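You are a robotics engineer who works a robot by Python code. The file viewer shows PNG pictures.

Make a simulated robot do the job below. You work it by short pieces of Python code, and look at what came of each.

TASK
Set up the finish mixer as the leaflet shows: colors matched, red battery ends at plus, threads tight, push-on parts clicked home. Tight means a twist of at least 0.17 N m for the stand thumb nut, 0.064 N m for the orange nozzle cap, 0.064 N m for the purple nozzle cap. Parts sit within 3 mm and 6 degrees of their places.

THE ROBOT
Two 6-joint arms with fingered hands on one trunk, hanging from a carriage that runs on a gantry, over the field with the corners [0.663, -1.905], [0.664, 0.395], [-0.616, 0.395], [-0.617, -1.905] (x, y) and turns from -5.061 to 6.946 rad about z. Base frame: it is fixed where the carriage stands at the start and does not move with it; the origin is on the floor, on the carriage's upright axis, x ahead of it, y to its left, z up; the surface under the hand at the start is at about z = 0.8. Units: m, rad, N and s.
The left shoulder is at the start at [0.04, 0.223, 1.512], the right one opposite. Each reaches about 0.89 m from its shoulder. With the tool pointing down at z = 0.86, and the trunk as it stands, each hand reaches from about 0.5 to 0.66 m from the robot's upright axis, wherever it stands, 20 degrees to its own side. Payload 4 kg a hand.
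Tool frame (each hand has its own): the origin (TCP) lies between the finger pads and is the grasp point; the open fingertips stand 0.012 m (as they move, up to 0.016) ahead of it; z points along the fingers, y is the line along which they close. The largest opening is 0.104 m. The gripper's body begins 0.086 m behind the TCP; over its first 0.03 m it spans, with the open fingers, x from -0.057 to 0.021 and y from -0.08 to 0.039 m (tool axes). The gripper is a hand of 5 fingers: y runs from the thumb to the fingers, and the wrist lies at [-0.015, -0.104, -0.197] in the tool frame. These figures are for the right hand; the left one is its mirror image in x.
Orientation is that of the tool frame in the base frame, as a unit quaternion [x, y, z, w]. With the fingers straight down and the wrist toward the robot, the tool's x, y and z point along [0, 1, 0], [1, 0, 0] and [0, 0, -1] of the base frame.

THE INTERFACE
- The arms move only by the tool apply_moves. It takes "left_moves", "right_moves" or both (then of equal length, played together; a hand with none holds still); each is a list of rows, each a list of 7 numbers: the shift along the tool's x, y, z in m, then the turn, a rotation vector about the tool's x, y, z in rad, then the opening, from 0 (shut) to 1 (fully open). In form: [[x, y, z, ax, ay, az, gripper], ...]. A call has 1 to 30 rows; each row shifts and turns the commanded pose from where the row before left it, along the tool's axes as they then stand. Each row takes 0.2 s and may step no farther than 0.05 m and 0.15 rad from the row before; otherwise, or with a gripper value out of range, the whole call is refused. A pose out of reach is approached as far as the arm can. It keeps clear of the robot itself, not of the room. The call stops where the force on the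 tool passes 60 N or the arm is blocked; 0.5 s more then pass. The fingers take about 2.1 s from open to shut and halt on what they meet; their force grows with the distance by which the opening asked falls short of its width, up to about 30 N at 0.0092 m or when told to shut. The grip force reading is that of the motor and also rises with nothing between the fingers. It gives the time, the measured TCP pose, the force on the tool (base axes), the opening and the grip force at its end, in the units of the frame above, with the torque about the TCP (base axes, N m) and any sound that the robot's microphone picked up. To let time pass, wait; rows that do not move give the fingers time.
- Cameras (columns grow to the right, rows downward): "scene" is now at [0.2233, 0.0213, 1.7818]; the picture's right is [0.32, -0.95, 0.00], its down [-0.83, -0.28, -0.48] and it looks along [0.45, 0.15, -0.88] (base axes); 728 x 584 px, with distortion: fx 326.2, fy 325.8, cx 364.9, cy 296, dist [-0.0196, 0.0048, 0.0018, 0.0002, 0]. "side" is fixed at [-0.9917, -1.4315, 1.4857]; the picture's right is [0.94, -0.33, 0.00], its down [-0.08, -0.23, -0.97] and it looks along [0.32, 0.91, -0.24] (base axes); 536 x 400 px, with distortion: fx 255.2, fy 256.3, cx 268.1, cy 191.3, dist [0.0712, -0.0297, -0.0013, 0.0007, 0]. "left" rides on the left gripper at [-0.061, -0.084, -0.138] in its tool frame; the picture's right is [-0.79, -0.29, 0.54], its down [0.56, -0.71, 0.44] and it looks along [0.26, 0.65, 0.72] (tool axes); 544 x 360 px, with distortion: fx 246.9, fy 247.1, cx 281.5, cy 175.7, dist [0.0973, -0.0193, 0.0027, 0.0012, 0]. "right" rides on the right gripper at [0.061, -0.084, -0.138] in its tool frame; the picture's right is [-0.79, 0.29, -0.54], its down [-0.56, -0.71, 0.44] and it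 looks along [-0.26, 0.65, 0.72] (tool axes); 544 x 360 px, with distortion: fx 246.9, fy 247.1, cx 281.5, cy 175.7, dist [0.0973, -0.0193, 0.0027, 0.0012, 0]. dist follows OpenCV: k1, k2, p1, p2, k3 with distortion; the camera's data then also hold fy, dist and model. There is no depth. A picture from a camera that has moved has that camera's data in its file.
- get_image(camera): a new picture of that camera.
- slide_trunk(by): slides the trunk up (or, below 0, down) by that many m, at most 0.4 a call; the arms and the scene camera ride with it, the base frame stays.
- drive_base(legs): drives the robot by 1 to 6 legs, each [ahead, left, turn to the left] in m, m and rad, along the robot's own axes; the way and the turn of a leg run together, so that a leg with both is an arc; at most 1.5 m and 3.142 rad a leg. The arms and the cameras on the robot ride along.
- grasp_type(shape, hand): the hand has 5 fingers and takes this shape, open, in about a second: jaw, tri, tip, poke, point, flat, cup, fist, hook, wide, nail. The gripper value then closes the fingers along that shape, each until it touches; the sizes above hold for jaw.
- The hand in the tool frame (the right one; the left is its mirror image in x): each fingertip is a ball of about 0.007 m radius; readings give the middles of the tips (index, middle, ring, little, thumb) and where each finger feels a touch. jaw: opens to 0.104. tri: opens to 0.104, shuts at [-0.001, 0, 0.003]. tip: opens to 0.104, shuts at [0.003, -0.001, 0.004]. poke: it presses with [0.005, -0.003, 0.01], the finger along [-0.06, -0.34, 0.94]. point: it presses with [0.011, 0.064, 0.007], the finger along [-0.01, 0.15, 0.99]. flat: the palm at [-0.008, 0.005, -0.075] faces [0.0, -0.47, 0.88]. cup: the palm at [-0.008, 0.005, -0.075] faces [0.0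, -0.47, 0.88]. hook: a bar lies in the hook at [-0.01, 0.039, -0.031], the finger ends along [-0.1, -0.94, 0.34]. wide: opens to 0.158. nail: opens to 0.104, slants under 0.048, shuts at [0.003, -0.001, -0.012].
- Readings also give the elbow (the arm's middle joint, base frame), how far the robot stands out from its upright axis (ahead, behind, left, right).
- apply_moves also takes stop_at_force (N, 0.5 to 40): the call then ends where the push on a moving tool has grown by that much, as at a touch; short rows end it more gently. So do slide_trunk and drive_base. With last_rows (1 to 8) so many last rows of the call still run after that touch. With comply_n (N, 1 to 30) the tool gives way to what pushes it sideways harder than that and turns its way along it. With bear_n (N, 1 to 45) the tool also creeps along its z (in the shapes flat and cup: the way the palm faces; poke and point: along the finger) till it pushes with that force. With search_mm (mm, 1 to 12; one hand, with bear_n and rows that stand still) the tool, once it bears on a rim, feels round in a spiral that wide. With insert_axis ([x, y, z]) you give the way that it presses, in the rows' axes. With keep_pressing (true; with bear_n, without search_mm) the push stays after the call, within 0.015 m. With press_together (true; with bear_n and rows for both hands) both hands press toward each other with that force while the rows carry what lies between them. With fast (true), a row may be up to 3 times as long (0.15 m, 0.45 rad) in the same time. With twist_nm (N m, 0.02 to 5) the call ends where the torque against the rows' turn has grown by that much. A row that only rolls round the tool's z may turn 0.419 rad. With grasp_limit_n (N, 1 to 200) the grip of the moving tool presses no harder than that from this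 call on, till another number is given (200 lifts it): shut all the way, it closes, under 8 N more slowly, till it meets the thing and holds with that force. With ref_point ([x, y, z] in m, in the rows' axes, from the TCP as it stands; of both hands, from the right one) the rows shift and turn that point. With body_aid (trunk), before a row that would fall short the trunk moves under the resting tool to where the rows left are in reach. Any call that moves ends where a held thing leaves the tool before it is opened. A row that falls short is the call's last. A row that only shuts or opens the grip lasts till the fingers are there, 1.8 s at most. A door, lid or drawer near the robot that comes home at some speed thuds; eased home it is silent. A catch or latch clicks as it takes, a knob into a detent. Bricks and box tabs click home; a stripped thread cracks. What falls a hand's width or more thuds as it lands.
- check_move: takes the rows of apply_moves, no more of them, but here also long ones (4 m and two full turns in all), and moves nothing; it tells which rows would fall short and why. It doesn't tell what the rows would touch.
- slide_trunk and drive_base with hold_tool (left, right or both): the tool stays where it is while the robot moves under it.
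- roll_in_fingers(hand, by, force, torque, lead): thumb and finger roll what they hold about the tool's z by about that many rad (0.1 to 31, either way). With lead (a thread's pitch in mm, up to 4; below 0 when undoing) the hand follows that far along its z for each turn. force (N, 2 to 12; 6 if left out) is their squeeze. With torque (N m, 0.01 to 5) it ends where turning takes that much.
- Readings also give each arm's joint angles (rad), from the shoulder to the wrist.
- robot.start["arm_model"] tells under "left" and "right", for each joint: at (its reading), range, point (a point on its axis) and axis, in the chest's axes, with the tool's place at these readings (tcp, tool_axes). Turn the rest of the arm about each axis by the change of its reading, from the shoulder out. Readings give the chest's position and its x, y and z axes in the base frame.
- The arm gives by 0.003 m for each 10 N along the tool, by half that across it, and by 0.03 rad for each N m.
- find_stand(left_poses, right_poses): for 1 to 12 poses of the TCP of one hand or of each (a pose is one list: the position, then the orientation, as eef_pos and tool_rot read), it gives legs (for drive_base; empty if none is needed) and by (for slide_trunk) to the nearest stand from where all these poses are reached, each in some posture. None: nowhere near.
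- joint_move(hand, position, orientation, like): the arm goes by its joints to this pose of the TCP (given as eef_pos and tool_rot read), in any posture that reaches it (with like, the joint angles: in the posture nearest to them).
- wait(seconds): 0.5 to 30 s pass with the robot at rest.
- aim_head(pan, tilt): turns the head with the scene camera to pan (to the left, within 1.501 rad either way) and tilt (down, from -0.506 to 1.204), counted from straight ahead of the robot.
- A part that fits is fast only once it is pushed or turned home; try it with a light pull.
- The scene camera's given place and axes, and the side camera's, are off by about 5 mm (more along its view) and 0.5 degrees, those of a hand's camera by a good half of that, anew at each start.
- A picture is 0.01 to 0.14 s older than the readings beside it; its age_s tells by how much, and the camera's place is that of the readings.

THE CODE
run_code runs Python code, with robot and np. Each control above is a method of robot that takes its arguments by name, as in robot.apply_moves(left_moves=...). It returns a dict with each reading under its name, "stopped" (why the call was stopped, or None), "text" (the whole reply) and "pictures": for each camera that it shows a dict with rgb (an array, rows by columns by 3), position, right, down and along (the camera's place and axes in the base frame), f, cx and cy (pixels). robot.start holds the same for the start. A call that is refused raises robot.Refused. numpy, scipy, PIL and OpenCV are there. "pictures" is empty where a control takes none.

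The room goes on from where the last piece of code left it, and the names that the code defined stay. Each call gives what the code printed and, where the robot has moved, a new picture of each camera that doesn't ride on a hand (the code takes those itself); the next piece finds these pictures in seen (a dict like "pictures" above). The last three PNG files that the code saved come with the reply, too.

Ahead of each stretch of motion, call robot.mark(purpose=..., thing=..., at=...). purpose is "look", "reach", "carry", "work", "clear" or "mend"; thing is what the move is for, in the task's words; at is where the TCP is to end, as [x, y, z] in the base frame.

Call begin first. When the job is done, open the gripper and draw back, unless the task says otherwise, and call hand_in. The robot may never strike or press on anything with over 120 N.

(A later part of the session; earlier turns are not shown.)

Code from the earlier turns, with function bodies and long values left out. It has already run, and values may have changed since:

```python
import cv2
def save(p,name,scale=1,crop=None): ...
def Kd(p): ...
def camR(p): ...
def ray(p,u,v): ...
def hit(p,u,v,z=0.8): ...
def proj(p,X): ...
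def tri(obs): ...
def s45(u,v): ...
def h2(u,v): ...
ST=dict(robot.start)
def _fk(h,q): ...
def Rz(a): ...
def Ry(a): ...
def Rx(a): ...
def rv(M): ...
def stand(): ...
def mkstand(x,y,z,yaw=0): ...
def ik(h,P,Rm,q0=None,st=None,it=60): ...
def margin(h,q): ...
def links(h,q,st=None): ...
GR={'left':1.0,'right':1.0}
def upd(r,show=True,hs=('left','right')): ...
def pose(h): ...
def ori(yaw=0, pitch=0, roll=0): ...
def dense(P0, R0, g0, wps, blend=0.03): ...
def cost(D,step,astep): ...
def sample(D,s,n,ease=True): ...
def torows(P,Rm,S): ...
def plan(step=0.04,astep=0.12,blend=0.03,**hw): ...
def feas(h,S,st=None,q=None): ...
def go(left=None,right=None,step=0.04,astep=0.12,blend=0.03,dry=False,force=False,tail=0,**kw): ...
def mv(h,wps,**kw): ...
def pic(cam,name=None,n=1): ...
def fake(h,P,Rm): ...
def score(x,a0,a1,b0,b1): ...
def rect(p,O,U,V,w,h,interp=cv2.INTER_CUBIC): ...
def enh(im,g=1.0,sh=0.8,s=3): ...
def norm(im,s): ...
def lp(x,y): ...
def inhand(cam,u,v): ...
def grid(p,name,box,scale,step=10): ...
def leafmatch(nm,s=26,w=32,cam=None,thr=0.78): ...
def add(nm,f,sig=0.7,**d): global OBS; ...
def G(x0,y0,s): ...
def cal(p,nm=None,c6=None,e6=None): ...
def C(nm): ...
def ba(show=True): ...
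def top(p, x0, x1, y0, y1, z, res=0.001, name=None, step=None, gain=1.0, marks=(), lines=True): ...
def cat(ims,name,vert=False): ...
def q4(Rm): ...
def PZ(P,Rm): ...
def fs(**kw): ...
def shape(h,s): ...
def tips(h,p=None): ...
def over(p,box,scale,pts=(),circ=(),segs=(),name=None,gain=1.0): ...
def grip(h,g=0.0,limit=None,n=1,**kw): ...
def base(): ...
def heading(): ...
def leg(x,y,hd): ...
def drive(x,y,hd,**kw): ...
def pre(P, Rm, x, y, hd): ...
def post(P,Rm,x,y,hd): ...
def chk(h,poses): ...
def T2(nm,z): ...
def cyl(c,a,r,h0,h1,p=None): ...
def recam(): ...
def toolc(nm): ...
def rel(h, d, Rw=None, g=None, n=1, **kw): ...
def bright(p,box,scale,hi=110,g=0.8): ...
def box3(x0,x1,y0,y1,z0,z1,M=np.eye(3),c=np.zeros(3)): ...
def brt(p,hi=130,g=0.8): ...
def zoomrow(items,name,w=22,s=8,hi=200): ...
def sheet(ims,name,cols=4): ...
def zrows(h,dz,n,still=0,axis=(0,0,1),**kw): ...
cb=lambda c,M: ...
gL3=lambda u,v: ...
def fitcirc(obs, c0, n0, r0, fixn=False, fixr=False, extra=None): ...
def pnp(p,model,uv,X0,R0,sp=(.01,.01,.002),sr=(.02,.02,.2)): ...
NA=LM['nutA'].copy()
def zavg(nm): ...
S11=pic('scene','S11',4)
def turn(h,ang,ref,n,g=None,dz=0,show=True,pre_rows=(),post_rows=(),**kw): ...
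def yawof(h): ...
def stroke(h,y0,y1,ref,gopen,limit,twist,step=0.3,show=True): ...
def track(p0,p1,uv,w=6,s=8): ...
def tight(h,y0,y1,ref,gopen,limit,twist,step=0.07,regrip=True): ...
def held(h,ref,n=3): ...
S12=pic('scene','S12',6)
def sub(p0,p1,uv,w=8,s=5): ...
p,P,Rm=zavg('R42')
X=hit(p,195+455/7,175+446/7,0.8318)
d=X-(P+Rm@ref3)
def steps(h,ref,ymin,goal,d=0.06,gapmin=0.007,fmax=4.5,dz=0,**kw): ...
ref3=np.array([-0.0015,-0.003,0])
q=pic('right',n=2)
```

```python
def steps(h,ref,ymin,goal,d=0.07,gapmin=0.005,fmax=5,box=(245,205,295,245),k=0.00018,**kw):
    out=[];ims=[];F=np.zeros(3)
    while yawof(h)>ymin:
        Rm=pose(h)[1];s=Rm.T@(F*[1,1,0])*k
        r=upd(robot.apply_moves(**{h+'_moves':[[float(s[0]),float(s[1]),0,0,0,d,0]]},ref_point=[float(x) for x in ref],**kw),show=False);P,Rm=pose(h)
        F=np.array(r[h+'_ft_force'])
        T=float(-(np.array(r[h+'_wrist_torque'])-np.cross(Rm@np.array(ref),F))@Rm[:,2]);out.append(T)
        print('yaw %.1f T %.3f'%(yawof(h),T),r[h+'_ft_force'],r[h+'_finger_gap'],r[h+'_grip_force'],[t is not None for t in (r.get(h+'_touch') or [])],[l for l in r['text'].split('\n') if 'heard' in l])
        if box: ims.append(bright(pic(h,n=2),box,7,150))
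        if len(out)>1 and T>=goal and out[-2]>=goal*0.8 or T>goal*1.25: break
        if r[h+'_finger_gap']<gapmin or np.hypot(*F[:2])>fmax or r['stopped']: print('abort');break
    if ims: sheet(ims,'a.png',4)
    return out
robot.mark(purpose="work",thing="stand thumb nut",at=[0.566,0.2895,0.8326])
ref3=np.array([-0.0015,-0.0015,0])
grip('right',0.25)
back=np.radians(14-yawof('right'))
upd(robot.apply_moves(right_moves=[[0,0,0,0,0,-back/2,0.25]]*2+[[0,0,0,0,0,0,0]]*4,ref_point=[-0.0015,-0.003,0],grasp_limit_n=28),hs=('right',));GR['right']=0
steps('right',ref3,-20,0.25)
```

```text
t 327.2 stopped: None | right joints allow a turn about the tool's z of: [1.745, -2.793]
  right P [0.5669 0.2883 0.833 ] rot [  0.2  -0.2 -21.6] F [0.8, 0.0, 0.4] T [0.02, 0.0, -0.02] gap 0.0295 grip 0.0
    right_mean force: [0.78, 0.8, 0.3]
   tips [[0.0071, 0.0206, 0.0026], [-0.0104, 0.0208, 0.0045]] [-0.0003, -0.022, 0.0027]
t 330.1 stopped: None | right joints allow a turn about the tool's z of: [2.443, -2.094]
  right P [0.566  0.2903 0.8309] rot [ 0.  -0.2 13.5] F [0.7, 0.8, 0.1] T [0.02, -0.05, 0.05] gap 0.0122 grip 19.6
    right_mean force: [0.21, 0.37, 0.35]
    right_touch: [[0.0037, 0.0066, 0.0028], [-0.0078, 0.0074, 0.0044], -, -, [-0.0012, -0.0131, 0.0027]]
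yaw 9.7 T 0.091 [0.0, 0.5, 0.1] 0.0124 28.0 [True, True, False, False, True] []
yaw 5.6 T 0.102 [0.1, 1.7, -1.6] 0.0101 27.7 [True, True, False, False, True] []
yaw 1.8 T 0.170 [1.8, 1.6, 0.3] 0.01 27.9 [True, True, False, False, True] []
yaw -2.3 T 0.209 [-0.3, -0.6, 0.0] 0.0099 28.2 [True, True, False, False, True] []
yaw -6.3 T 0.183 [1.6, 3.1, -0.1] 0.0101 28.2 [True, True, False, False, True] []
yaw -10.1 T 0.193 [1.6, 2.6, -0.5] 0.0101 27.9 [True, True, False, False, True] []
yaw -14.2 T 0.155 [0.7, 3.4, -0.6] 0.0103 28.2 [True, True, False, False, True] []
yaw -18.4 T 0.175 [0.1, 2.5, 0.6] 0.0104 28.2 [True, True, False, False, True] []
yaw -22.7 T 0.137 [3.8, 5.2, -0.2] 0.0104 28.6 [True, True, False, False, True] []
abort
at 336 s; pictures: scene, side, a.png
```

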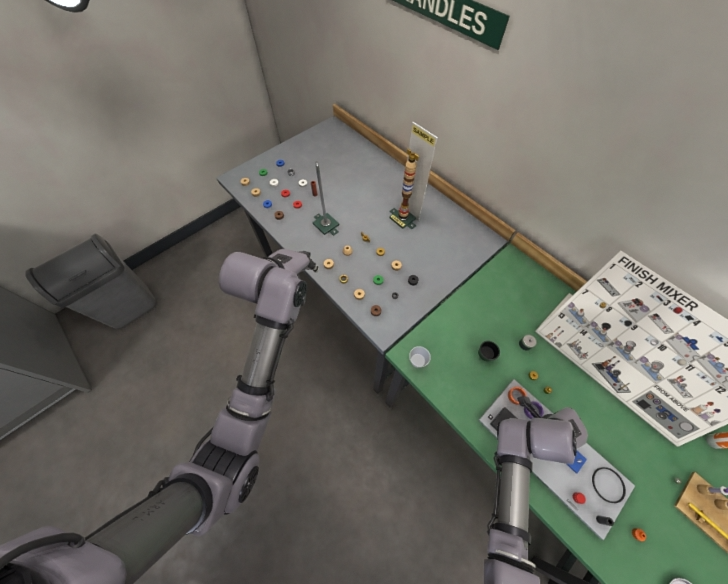

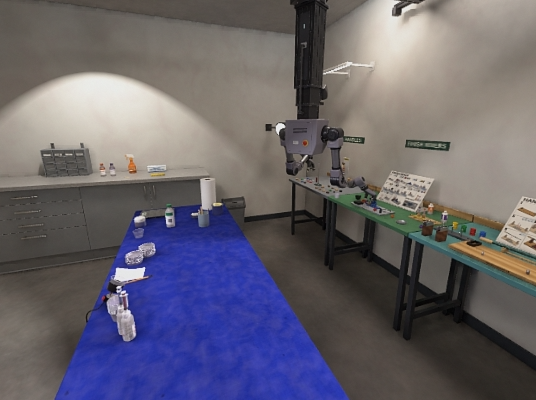

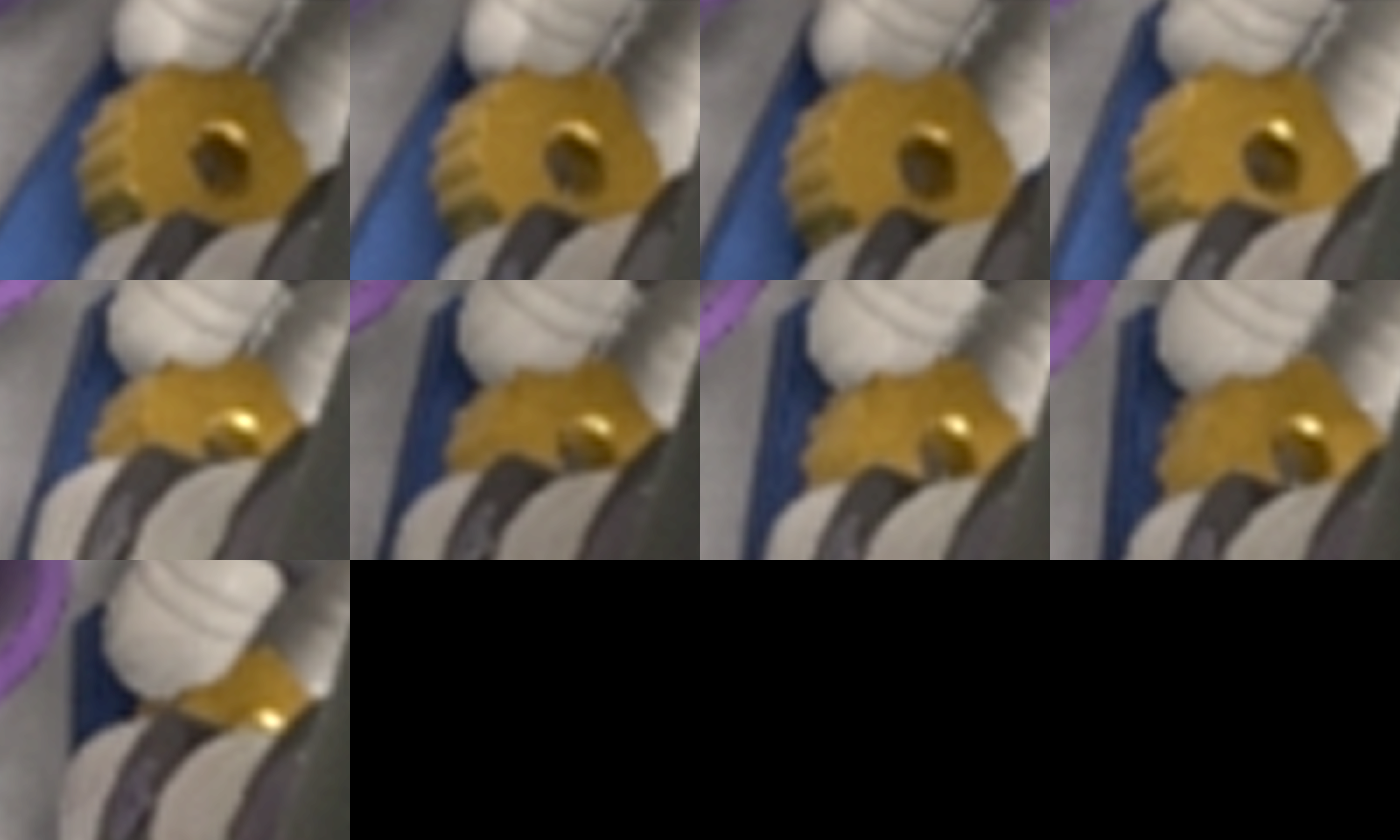

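```python
grip('right',0.26)
Rn=ori(14);Pt=np.array([0.5657,0.288,0])-Rn@[-0.002,-0.002,0];Pt[2]=0.8322;print(Pt,pose('right')[0])
mv('right',[(Pt,Rn,0.26)],astep=0.15)
grip('right',0.0,limit=30,n=4)
r=turn('right',0.55,[-0.0015,-0.002,0],5,twist_nm=0.25)
bright(pic('right',n=2),(225,185,305,285),6,170).save('a.png')
```

```text
t 338.7 stopped: None | right joints allow a turn about the tool's z of: [1.745, -2.793]
  right P [0.5692 0.2929 0.8324] rot [  0.2  -0.3 -22.7] F [0.2, -0.2, 1.5] T [0.02, 0.02, 0.0] gap 0.0368 grip 0.0
    right_mean force: [6.64, -1.93, 5.9]
   tips [[0.0073, 0.0204, 0.0033], [-0.0104, 0.0213, 0.0036]] [-0.0011, -0.0343, 0.0044]
[0.5672 0.2904 0.8322] [0.5692 0.2929 0.8324]
t 340.5 stopped: None | right joints allow a turn about the tool's z of: [2.443, -2.094]
  right P [0.5647 0.2886 0.8338] rot [-0.1 -0.1 14.1] F [-0.7, 0.0, 0.2] T [-0.01, 0.0, 0.01] gap 0.0286 grip 0.1
    right_touch: [-, -, -, -, [-0.0005, -0.0145, 0.0034]]
t 342.6 stopped: None | right joints allow a turn about the tool's z of: [2.443, -2.094]
  right P [0.5657 0.2888 0.8328] rot [ 0.  -0.2 14. ] F [0.8, 1.5, 1.6] T [0.07, -0.03, -0.01] gap 0.0075 grip 20.4
    right_mean force: [0.48, 0.18, 0.19]
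    right_touch: [[0.0047, 0.005, 0.005], [-0.0069, 0.001, 0.0027], -, -, [-0.0007, -0.0161, 0.0026]]
   tips [[0.0063, 0.0079, 0.005], [-0.0103, 0.0062, 0.0027]] [0.0, -0.0205, 0.0034]
t 344.1 stopped: None | right joints allow a turn about the tool's z of: [1.92, -2.618]
  right P [0.5653 0.2857 0.8327] rot [ -0.2   0.2 -17.1] F [0.2, -3.5, 0.2] T [0.02, -0.07, 0.21] gap 0.0053 grip 29.8
    right_touch: [[0.0048, 0.0046, 0.0053], [-0.008, 0.0015, 0.0029], -, -, [-0.0045, -0.0147, 0.0018]]
at 344 s; pictures: scene, side, a.png
```

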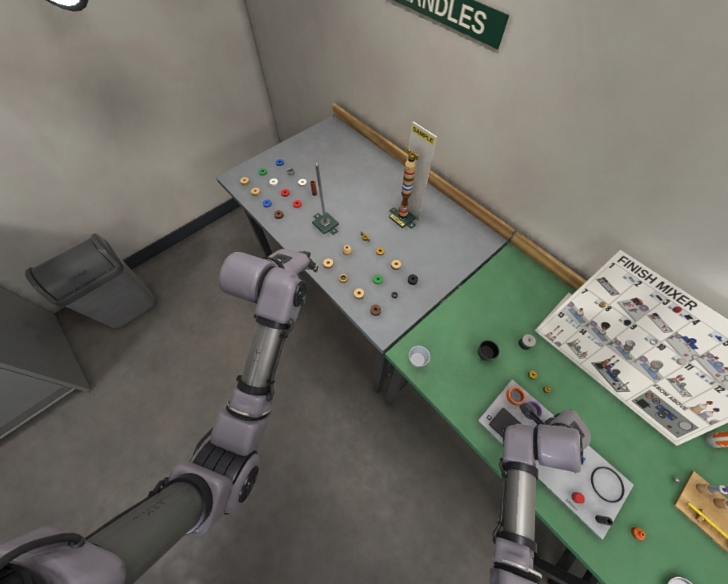

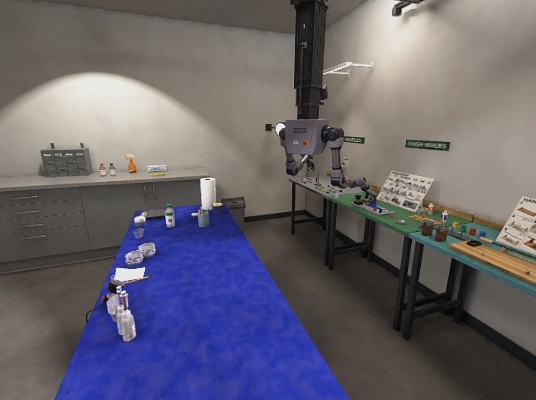

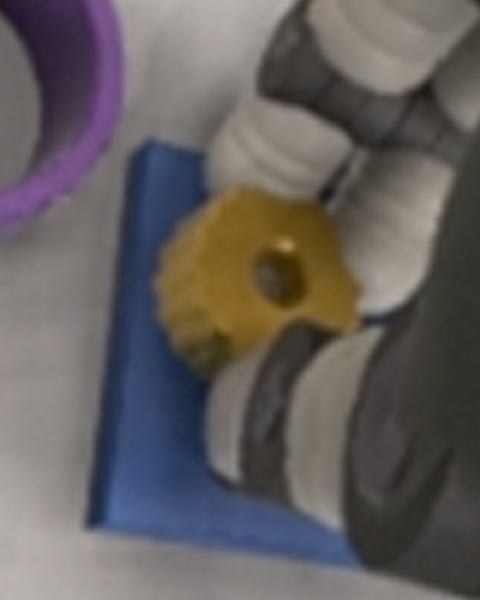

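```python
held('right',[-0.0005,-0.0055,0],3);print(ST['right_fingertips'],ST['right_mean force'],ST['right_grip_force'])
```

```text
twist held [0.162 0.293 0.326] mean 0.260 yaw -17.2 [[0.0048, 0.0051, 0.005], [-0.0072, 0.0012, 0.0025], None, None, [-0.0015, -0.016, 0.002]]
[[0.0063, 0.0079, 0.005], [-0.009, 0.0044, 0.0034], [-0.0265, -0.004, -0.0657], [-0.0432, -0.0067, -0.0697], [-0.003, -0.0195, 0.0018]] [-0.05, -4.41, 1.15] 29.9
at 346 s; pictures: scene, side
```

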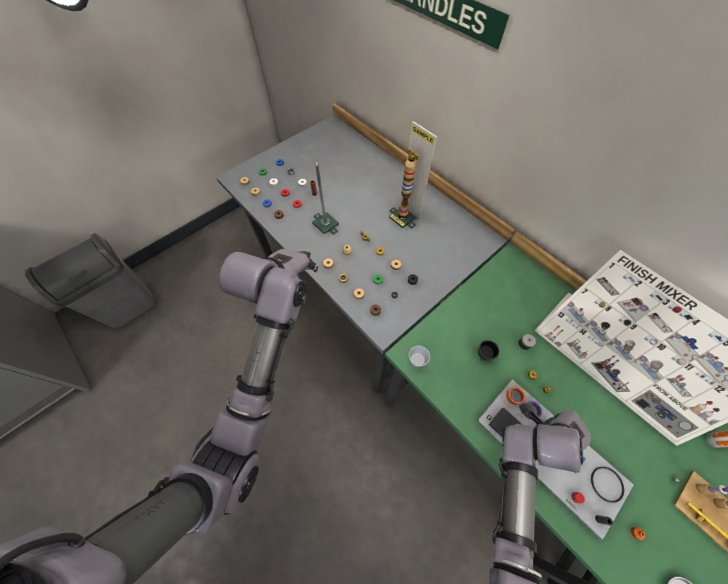

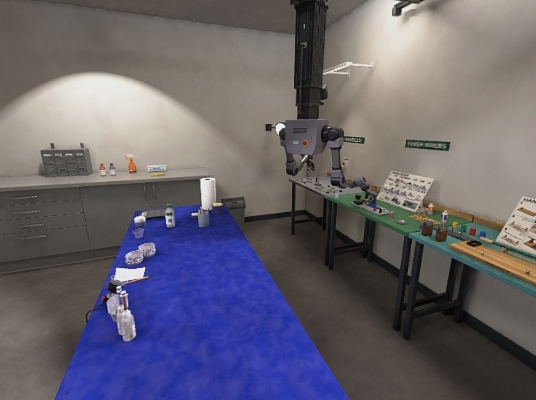

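```python
robot.mark(purpose="clear",thing="stand thumb nut",at=[0.566,0.288,0.875])
grip('right',0.25)
P,Rm=pose('right')
Rn=ori(15);ref3=np.array([-0.002,-0.002,0]);Pg=NA-Rn@ref3;Pg[2]=0.84
robot.mark(purpose="reach",thing="stand thumb nut",at=[float(Pg[0]),float(Pg[1]),0.8135])
mv('right',[(P+[0,0,0.055],Rm,0.3),(Pg+[0,0,0.045],Rn,0.34),(Pg,Rn,0.34)],blend=0.03,step=0.03)
R43=pic('right','R43',4);p,P,Rm=zavg('R43');p=brt(p,200);print(P,ST['right_fingertips'])
ci,sg=cyl(NA,[0,0,1],0.011,-0.012,0,p)
over(p,(205,175,325,295),6,circ=ci,name='a.png')
S13=pic('scene','S13',6)
top(C('S13'),0.44,0.64,0.04,0.44,0.815,0.0004,name='b.png')
```

```text
t 347.5 stopped: None | right joints allow a turn about the tool's z of: [1.92, -2.618]
  right P [0.5659 0.287  0.8333] rot [ -0.2   0.2 -17.2] F [-1.0, -1.4, -1.7] T [0.03, -0.02, 0.01] gap 0.0276 grip 0.1
    right_mean force: [-0.94, -2.83, 1.02]
    right_touch: [-, -, -, -, [-0.0009, -0.0159, 0.0031]]
   tips [[0.007, 0.021, 0.004], [-0.0099, 0.0195, 0.0036]] [-0.0001, -0.0229, 0.0036]
t 349.8 stopped: None | right joints allow a turn about the tool's z of: [1.047, -1.047]
  right P [0.6677 0.3838 0.8398] rot [ 0.2 -0.1 14.8] F [0.2, -0.3, 0.0] T [-0.01, 0.02, -0.01] gap 0.0351 grip 0.1
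[0.6675 0.3839 0.8401] [[0.0081, 0.0249, 0.0033], [-0.0101, 0.0251, 0.0032], [-0.0257, -0.0067, -0.0551], [-0.0422, -0.0098, -0.0626], [0.0004, -0.0251, 0.003]]
at 350 s; pictures: scene, side, a.png, b.png
```

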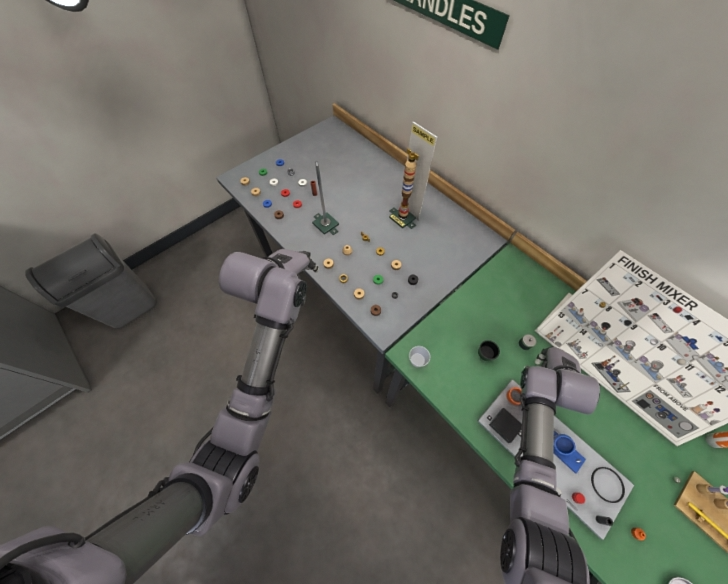

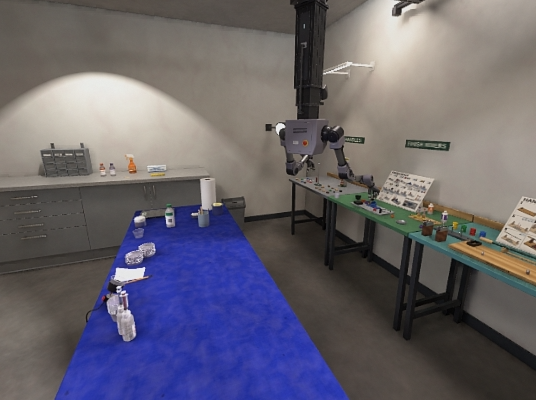

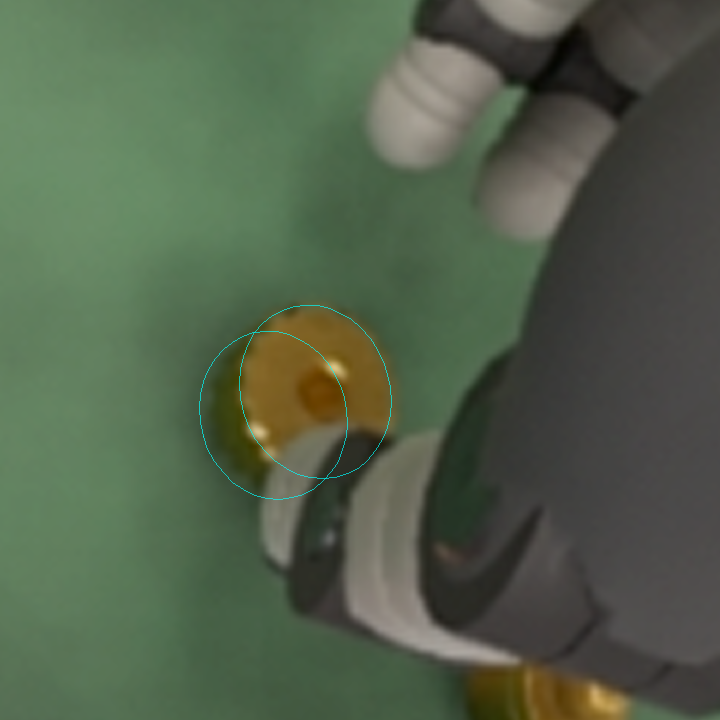

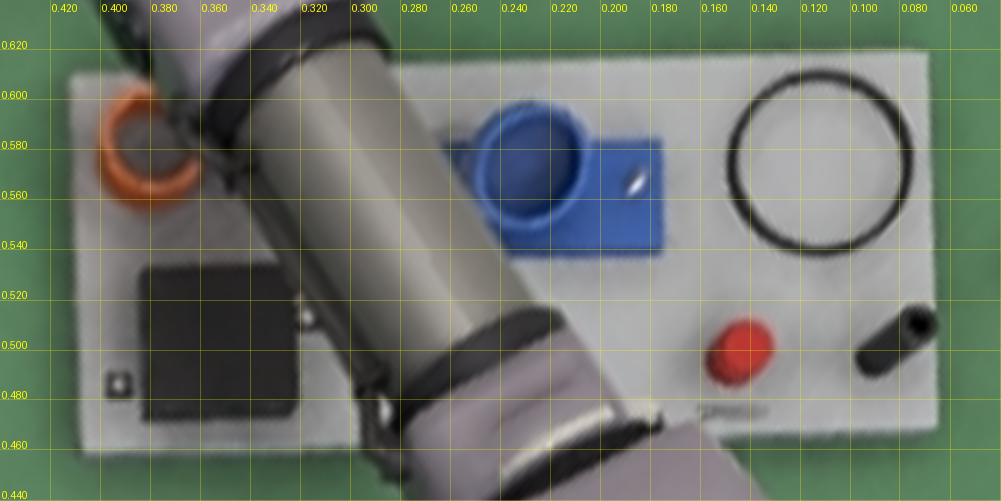

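```python
p,P,Rm=zavg('R43');X=hit(p,205+321/6,175+394/6,0.812);d=X-(P+Rm@ref3);d[2]=0.8131-P[2];print(d)
rel('right',d,n=3,g=0.3)
grip('right',0.0,limit=10,n=3)
robot.mark(purpose="carry",thing="stand thumb nut",at=[0.565,0.190,0.836])
P,Rm=pose('right');Rn=ori(28);Pt=np.array([0.5635,0.188,0])-Rn@ref3;Pt[2]=0.868
mv('right',[(P+[0,0,0.085],Rm),(Pt+[0.01,0.02,0.03],Rn),(Pt,Rn)],blend=0.04,step=0.035)
R44=pic('right','R44',4);p,P,Rm=zavg('R44');p=brt(p,170);print(P,toolc('R44')[0])
nt=np.array([-0.002,-0.002,-0.0005])
ci,sg=cyl(P+Rm@nt,-Rm[:,2],0.011,-0.012,0,p);c2,s2=cyl([0.5635,0.188,0.8288],[0,0,1],0.0025,-0.009,0,p)
over(p,(205,185,315,295),8,circ=ci+c2,segs=s2,name='a.png')
```

```text
[-0.0002 -0.0018 -0.027 ]
t 350.8 stopped: None | right joints allow a turn about the tool's z of: [0.873, -0.873]
  right P [0.6676 0.3812 0.8126] rot [ 0.2 -0.2 14.8] F [0.7, 0.4, 0.1] T [-0.02, -0.01, 0.02] gap 0.0322 grip 0.1
t 352.5 stopped: None | right joints allow a turn about the tool's z of: [0.873, -0.873]
  right P [0.6678 0.3815 0.8128] rot [ 0.2 -0.2 14.8] F [-0.4, -0.6, 1.0] T [0.01, 0.02, -0.02] gap 0.0146 grip 8.5
    right_mean force: [-0.29, 0.1, 0.96]
    right_touch: [[0.0046, 0.0091, 0.0048], [-0.008, 0.0088, 0.0028], -, -, [0.0005, -0.0098, 0.0037]]
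   tips [[0.0072, 0.0142, 0.0034], [-0.0098, 0.0128, 0.0047]] [-0.0001, -0.0165, 0.0027]
t 354.9 stopped: None | right joints allow a turn about the tool's z of: [3.142, -2.618]
  right P [0.5627 0.1899 0.8671] rot [ 0.  0. 28.] F [0.2, 0.0, -0.2] T [0.03, -0.03, 0.01] gap 0.0136 grip 9.9
    right_touch: [[0.0037, 0.01, 0.0038], [-0.0074, 0.0085, 0.0037], -, -, [0.0, -0.0106, 0.0044]]
[0.5641 0.191  0.8671] [0.5641 0.191  0.8671]
at 355 s; pictures: scene, side, a.png
```

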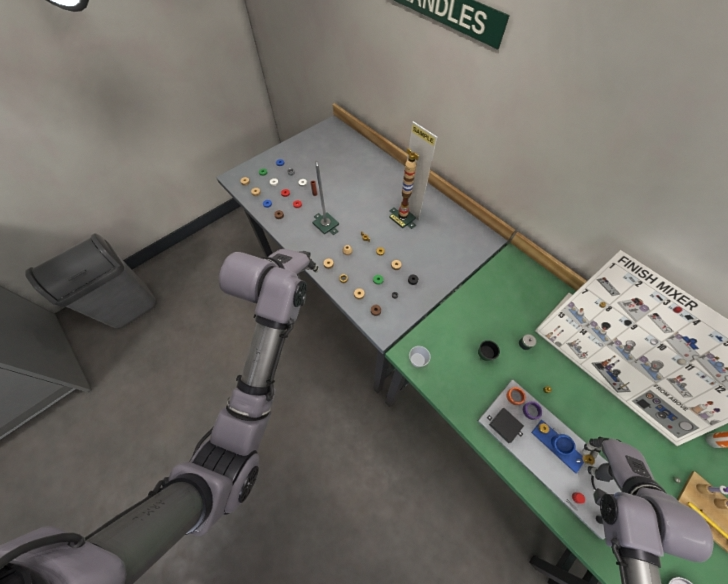

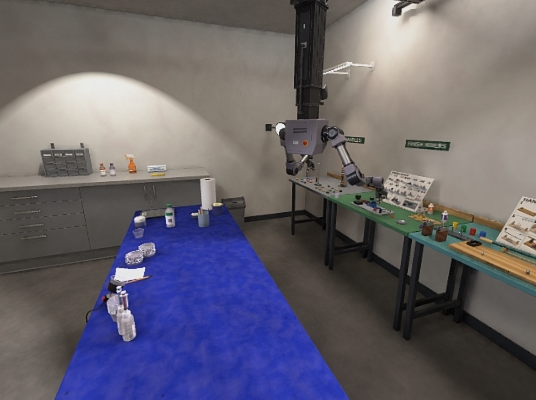

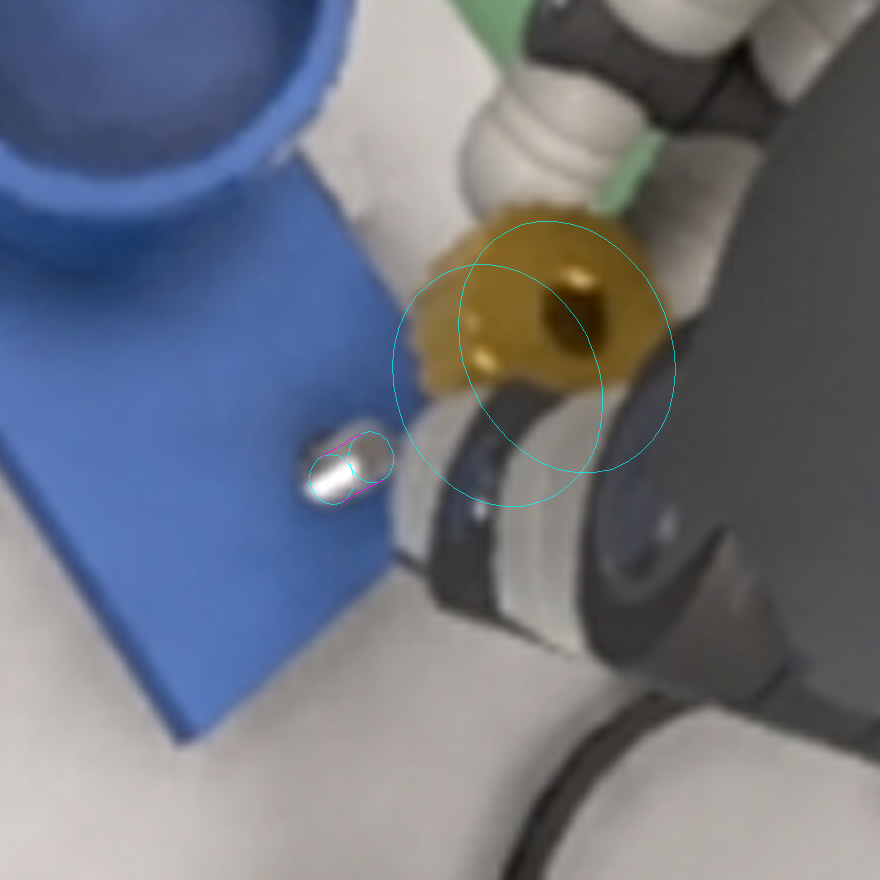

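```python
def intool(nm,u,v,zt):
    p=C(nm);P,Rm=toolc(nm);o,w=ray(p,u,v);o=Rm.T@(o-P);w=Rm.T@w;return o+w*(zt-o[2])/w[2]
nt=intool('R44',205+576/8,185+316/8,-0.001);print(nt)
p,P,Rm=zavg('R44');XS=hit(p,205+372/8,185+451/8,0.8288);d=XS-(P+Rm@nt);print(XS,d)
rel('right',[d[0],d[1],0.845-P[2]],n=3)
rel('right',[0,0,-0.013],n=6,stop_at_force=2.5)
R45=pic('right','R45',3);p,P,Rm=zavg('R45');p=brt(p,170);print(P)
over(p,(205,165,315,275),6,name='a.png')
```

```text
[-0.0015  0.0003 -0.001 ]
[0.5639 0.1885 0.8288] [-0.0011 -0.0014 -0.0393]
t 356.0 stopped: None | right joints allow a turn about the tool's z of: [3.142, -2.094]
  right P [0.5627 0.1875 0.8467] rot [-0.1  0.1 28. ] F [-0.8, 0.6, -0.3] T [-0.01, 0.01, -0.03] gap 0.0136 grip 9.9
    right_touch: [[0.0038, 0.0102, 0.0049], [-0.0075, 0.0088, 0.004], -, -, [0.0, -0.0107, 0.003]]
t 357.8 stopped: stopped in row 6 (right hand): the force on the tool changed by as much as was asked; the commanded pose now lies on the row's line, as far along as the tool got | right joints allow a turn about the tool's z of: [3.142, -1.92] | stopped in row 6 (right hand): the force on the tool changed by as much as was asked; the commanded pose now lies on the row's line, as far along as the tool got
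  right P [0.563  0.1899 0.8359] rot [-0.1  0.1 28. ] F [-0.2, 0.5, 1.6] T [-0.01, -0.01, -0.03] gap 0.0139 grip 9.8
    right_touch: [[0.0044, 0.0091, 0.0036], [-0.0082, 0.008, 0.0028], -, -, [-0.0009, -0.0113, 0.0037]]
[0.5625 0.19   0.8361]
at 358 s; pictures: scene, side, a.png
```

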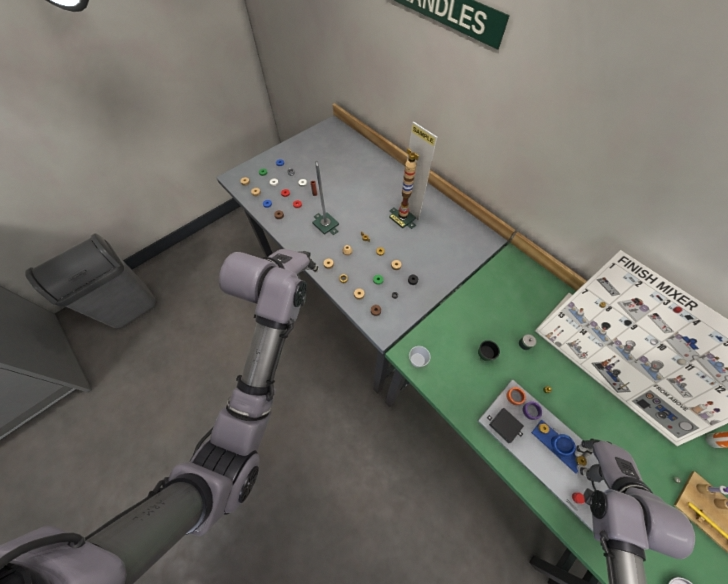

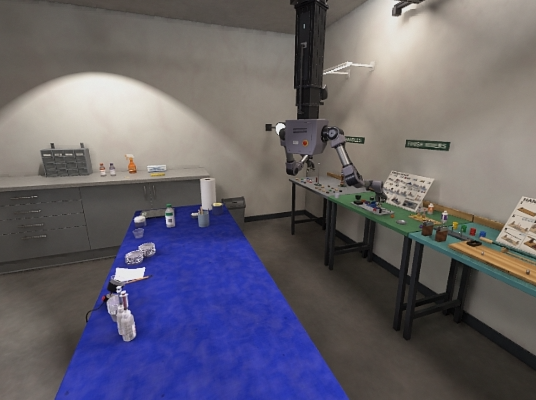

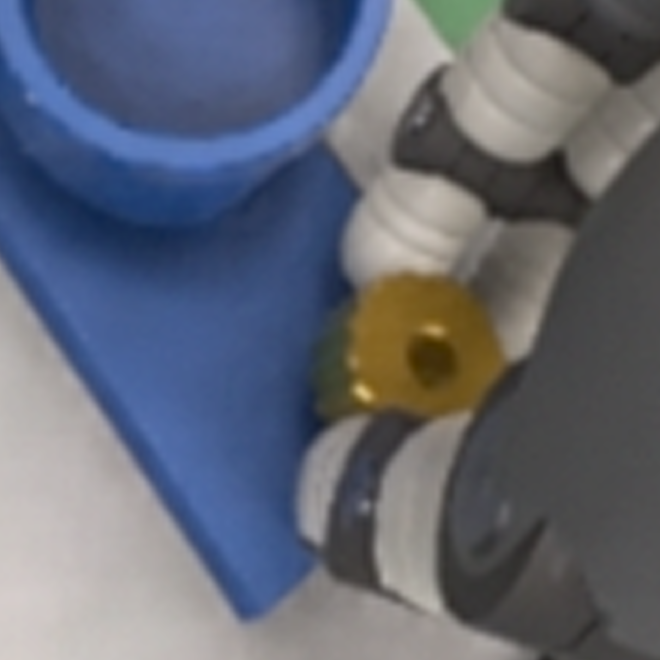

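```python
robot.mark(purpose="work",thing="stand thumb nut",at=[0.5635,0.190,0.833])
ref3=np.array([-0.0015,-0.0005,0])
turn('right',np.radians(68),ref3,8,dz=0.001,twist_nm=0.12)
gop=0.235
rows=[[0,0,0,0,0,0,gop],[0,0,0.0018,0,0,0,gop]]+[[0,0,0,0,0,-np.radians(78)/4,gop]]*4
upd(robot.apply_moves(right_moves=rows,ref_point=list(map(float,ref3))),hs=('right',));GR['right']=gop
a=bright(pic('right'),(195,150,325,280),5,170)
grip('right',0.0,limit=10,n=2)
turn('right',np.radians(80),ref3,4,twist_nm=0.12)
cat([a,bright(pic('right'),(195,150,325,280),5,170)],'a.png')
```

```text
t 359.7 stopped: None | right joints allow a turn about the tool's z of: [1.92, -2.967]
  right P [0.5643 0.1899 0.8354] rot [ -0.2   0.3 -40.1] F [0.0, 0.8, 0.7] T [0.0, -0.02, 0.06] gap 0.0141 grip 10.3
    right_touch: [[0.0044, 0.0093, 0.0048], [-0.0074, 0.0085, 0.0034], -, -, [0.0, -0.0107, 0.0028]]
t 362.4 stopped: None | right joints allow a turn about the tool's z of: [3.316, -1.745]
  right P [0.5637 0.1897 0.8335] rot [-0.2  0.2 37.9] F [-0.1, 0.2, -0.4] T [-0.02, 0.02, 0.02] gap 0.0235 grip 0.2
t 363.9 stopped: None | right joints allow a turn about the tool's z of: [3.316, -1.745]
  right P [0.5622 0.1897 0.8327] rot [ 0.1  0.2 38. ] F [-1.2, -1.0, 0.4] T [0.01, 0.01, -0.03] gap 0.0138 grip 7.2
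    right_mean force: [-0.78, -0.32, 0.04]
    right_touch: [[0.0043, 0.01, 0.0039], [-0.0073, 0.0101, 0.0038], -, -, [-0.0013, -0.0112, 0.003]]
   tips [[0.007, 0.0133, 0.0045], [-0.0099, 0.014, 0.0034]] [0.0005, -0.016, 0.0025]
t 365.2 stopped: None | right joints allow a turn about the tool's z of: [1.745, -2.967]
  right P [0.5645 0.1893 0.8335] rot [ -0.1   0.2 -42. ] F [-0.9, 2.0, 0.5] T [-0.01, 0.01, 0.01] gap 0.0134 grip 10.2
    right_touch: [[0.0048, 0.0088, 0.0031], [-0.0066, 0.0087, 0.0045], -, -, [-0.0022, -0.0106, 0.0026]]
at 365 s; pictures: scene, side, a.png
```

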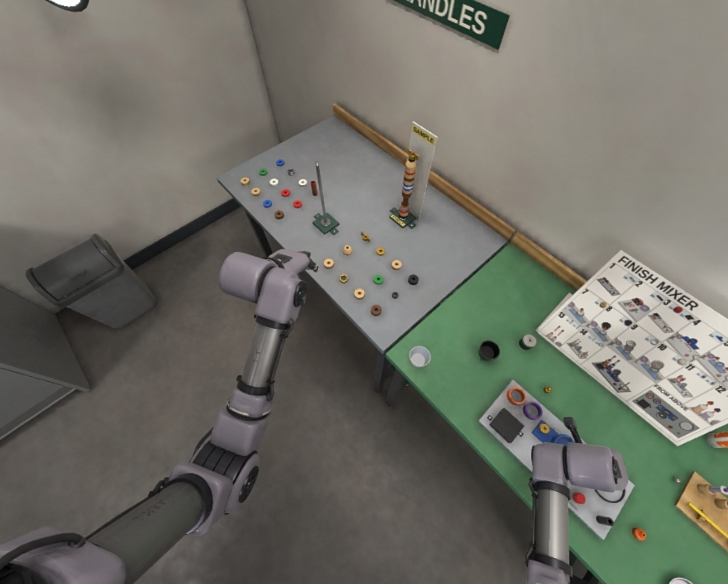

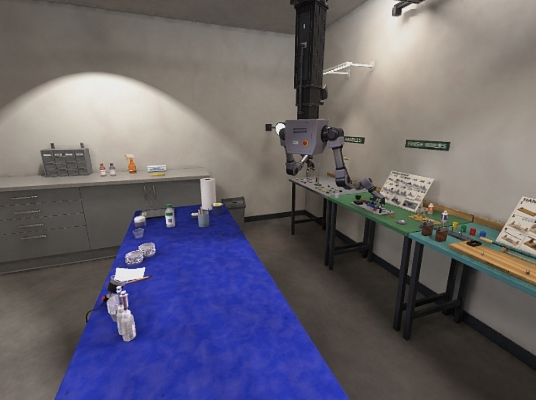

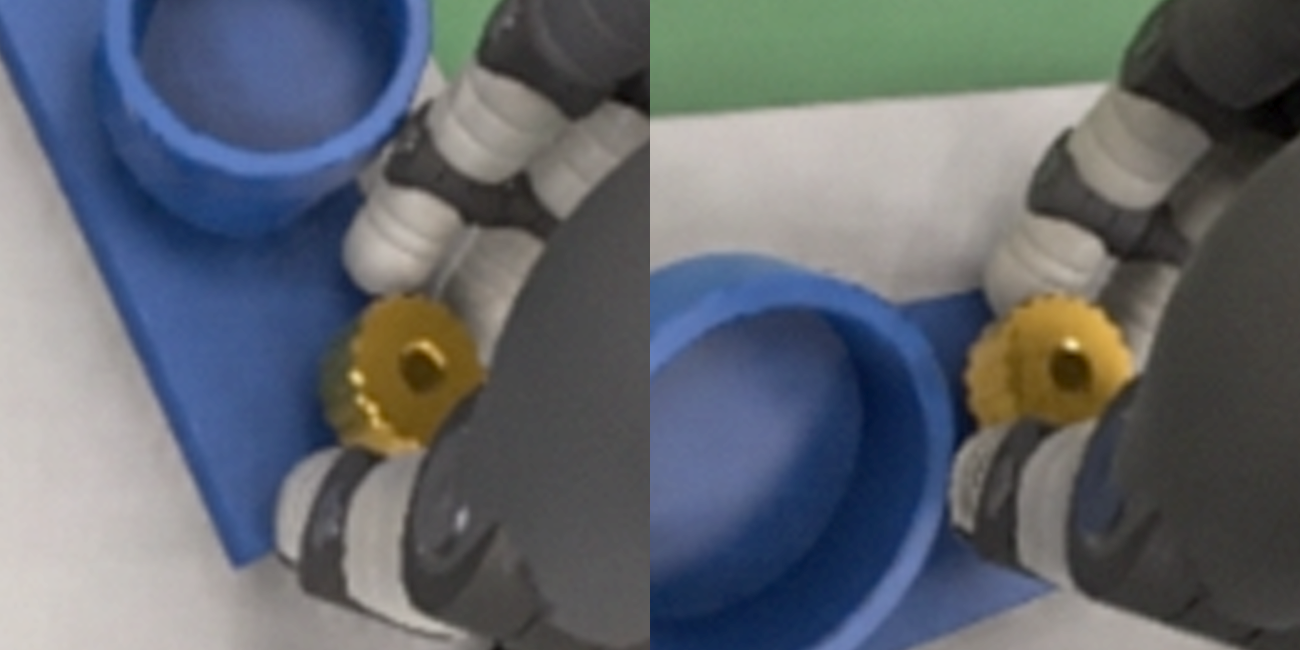

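```python
R46=pic('right','R46',4)
a80=np.radians(80)/4
one=[[0,0,0,0,0,0,gop]]+[[0,0,0,0,0,-a80,gop]]*4+[[0,0,0,0,0,0,0]]+[[0,0,0,0,0,a80,0]]*4
for i in range(5):
    r=upd(robot.apply_moves(right_moves=one*3,ref_point=list(map(float,ref3)),grasp_limit_n=10),hs=('right',));GR['right']=0
    q=pic('right',n=2);print('   nut',track(R46,q,(279,222),w=7),'corner',track(R46,q,(272,268),w=5))
    if r['stopped'] or abs(ST['right_wrist_torque'][2])>0.10 or ST['right_finger_gap']<0.009 or np.hypot(*ST['right_ft_force'][:2])>4.5: break
bright(q,(225,185,305,285),6,170).save('a.png')
```

```text
t 376.7 stopped: None | right joints allow a turn about the tool's z of: [1.745, -2.967]
  right P [0.5644 0.1885 0.8331] rot [  0.    0.2 -41.8] F [0.3, 1.0, -0.4] T [0.01, -0.04, -0.02] gap 0.0145 grip 9.8
    right_touch: [[0.0041, 0.0096, 0.0045], [-0.0081, 0.0076, 0.0022], -, -, [-0.0002, -0.0115, 0.0024]]
   nut [-1.25  0.75] corner [-1.75  1.  ]
t 388.2 stopped: None | right joints allow a turn about the tool's z of: [1.745, -2.967]
  right P [0.564  0.1888 0.8337] rot [ -0.2  -0.1 -41.7] F [-1.3, 0.7, 0.4] T [-0.03, 0.02, 0.0] gap 0.0132 grip 9.8
    right_touch: [[0.0044, 0.0102, 0.0034], [-0.0082, 0.0075, 0.0046], -, -, [-0.0006, -0.0099, 0.0026]]
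   nut [-1.25  0.  ] corner [-0.25 -0.5 ]
t 399.7 stopped: None | right joints allow a turn about the tool's z of: [1.745, -2.967]
  right P [0.5645 0.1883 0.8336] rot [ -0.2   0.2 -41.8] F [-2.4, 0.7, 0.6] T [-0.04, 0.01, 0.0] gap 0.0127 grip 10.3
    right_touch: [[0.0049, 0.0085, 0.0048], [-0.0067, 0.0085, 0.0045], -, -, [-0.0013, -0.0108, 0.0028]]
   nut [-2.    0.75] corner [-0.5   0.25]
t 411.6 stopped: None | right joints allow a turn about the tool's z of: [1.745, -2.967]
  right P [0.564  0.189  0.8335] rot [ -0.1  -0.1 -42.1] F [-1.6, 1.8, 0.9] T [0.01, 0.01, 0.0] gap 0.0159 grip 10.4
    right_touch: [[0.0037, 0.0102, 0.0042], [-0.0069, 0.0083, 0.004], -, -, [-0.0002, -0.0119, 0.0028]]
   nut [-2.25  0.  ] corner [-1.5  0. ]
t 423.1 stopped: None | right joints allow a turn about the tool's z of: [1.745, -2.967]
  right P [0.5633 0.1868 0.8323] rot [ -0.1   0.4 -42.2] F [-1.8, 0.1, -0.5] T [0.0, -0.02, 0.0] gap 0.0156 grip 10.4
    right_touch: [[0.0048, 0.0098, 0.003], [-0.006, 0.008, 0.0032], -, -, [0.0011, -0.0112, 0.0031]]
   nut [-4.25 -0.75] corner [-3. -1.]
at 423 s; pictures: scene, side, a.png
```

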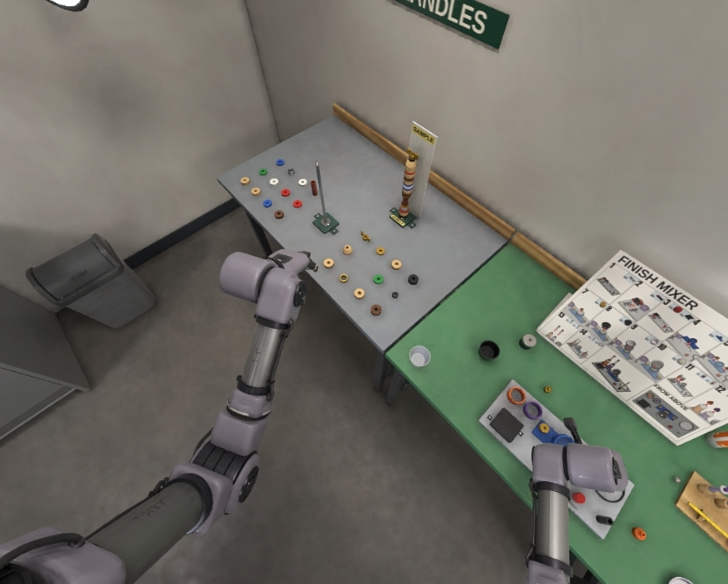

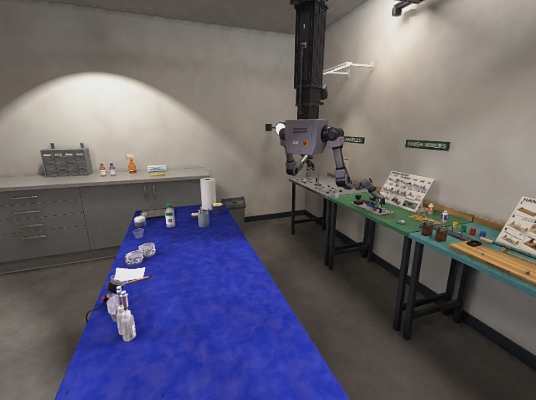

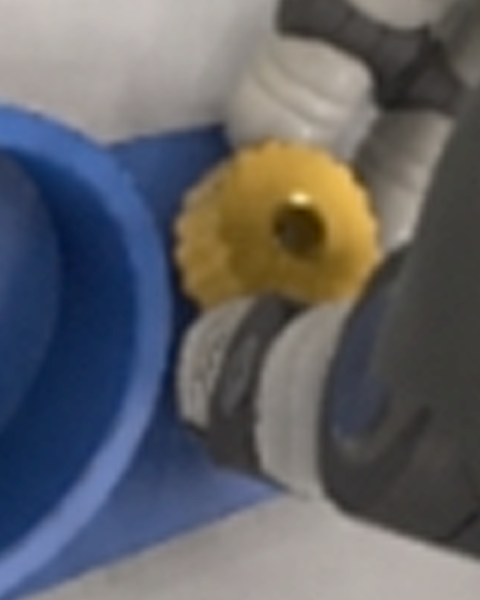

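```python
def stroke2(h,y0,y1,ref,gopen,limit,twist,step=0.35,shift=None):
    back=np.radians(y0-yawof(h));nb=int(np.ceil(abs(back)/0.4));fw=np.radians(y0-y1);nf=int(np.ceil(fw/step))
    rows=[[0,0,0,0,0,0,gopen]]+([[*map(float,shift),0,0,0,gopen]] if shift is not None else [])+[[0,0,0,0,0,-back/nb,gopen]]*nb+[[0,0,0,0,0,0,0]]
    r=upd(robot.apply_moves(**{h+'_moves':rows},ref_point=[float(x) for x in ref],grasp_limit_n=limit),show=False);GR[h]=0
    r=upd(robot.apply_moves(**{h+'_moves':[[0,0,0,0,0,fw/nf,0]]*nf},ref_point=[float(x) for x in ref],twist_nm=twist),show=False)
    print('t',r['t'],'end yaw %.0f'%yawof(h),pose(h)[0],'F',ST[h+'_ft_force'],'T',ST[h+'_wrist_torque'],'gap',ST[h+'_finger_gap'],ST[h+'_grip_force'],r.get(h+'_touch'),'stop:',r['stopped'],[l for l in r['text'].split('\n') if 'heard' in l])
    return r
for i in range(8):
    r=stroke2('right',38,-42,ref3,gop,12,0.09,shift=[0.001,0,0] if i==0 else None)
    if r['stopped'] or abs(ST['right_wrist_torque'][2])>0.08 or ST['right_finger_gap']<0.009: break
bright(pic('right',n=2),(225,185,305,285),6,170).save('a.png')
```

```text
t 427.9 end yaw -42 [0.5641 0.19   0.8328] F [-2.0, 2.3, 0.1] T [0.03, 0.0, 0.07] gap 0.0126 12.3 [[0.0042, 0.0093, 0.0038], [-0.0083, 0.0089, 0.0028], None, None, [-0.0007, -0.0101, 0.0029]] stop: None []
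t 432.9 end yaw -42 [0.5646 0.1893 0.832 ] F [-2.8, 0.3, -0.1] T [0.01, 0.03, 0.04] gap 0.014 11.6 [[0.0052, 0.0091, 0.0045], [-0.0068, 0.0097, 0.0034], None, None, [-0.0017, -0.0096, 0.0035]] stop: None []
t 438.3 end yaw -42 [0.5644 0.1897 0.8329] F [-2.0, -1.8, 1.2] T [-0.02, 0.02, 0.01] gap 0.0149 12.4 [[0.004, 0.008, 0.0023], [-0.0076, 0.0077, 0.0039], None, None, [-0.0016, -0.0106, 0.0024]] stop: None []
t 443.7 end yaw -42 [0.5654 0.1882 0.8337] F [0.6, 0.2, -0.8] T [-0.01, 0.01, -0.01] gap 0.0136 8.5 [[0.0058, 0.0072, 0.0041], [-0.0068, 0.0059, 0.0034], None, None, [-0.0013, -0.0117, 0.0033]] stop: None []
t 448.9 end yaw -42 [0.5665 0.1896 0.8338] F [-0.5, -0.6, 1.4] T [0.01, 0.02, 0.17] gap 0.0125 11.4 [[0.0044, 0.0092, 0.0037], [-0.0084, 0.0094, 0.0039], None, None, [-0.0022, -0.0111, 0.0033]] stop: stopped in row 4 (right hand): the torque grew by the amount asked; the commanded pose is now the measured one []
at 449 s; pictures: scene, side, a.png
```

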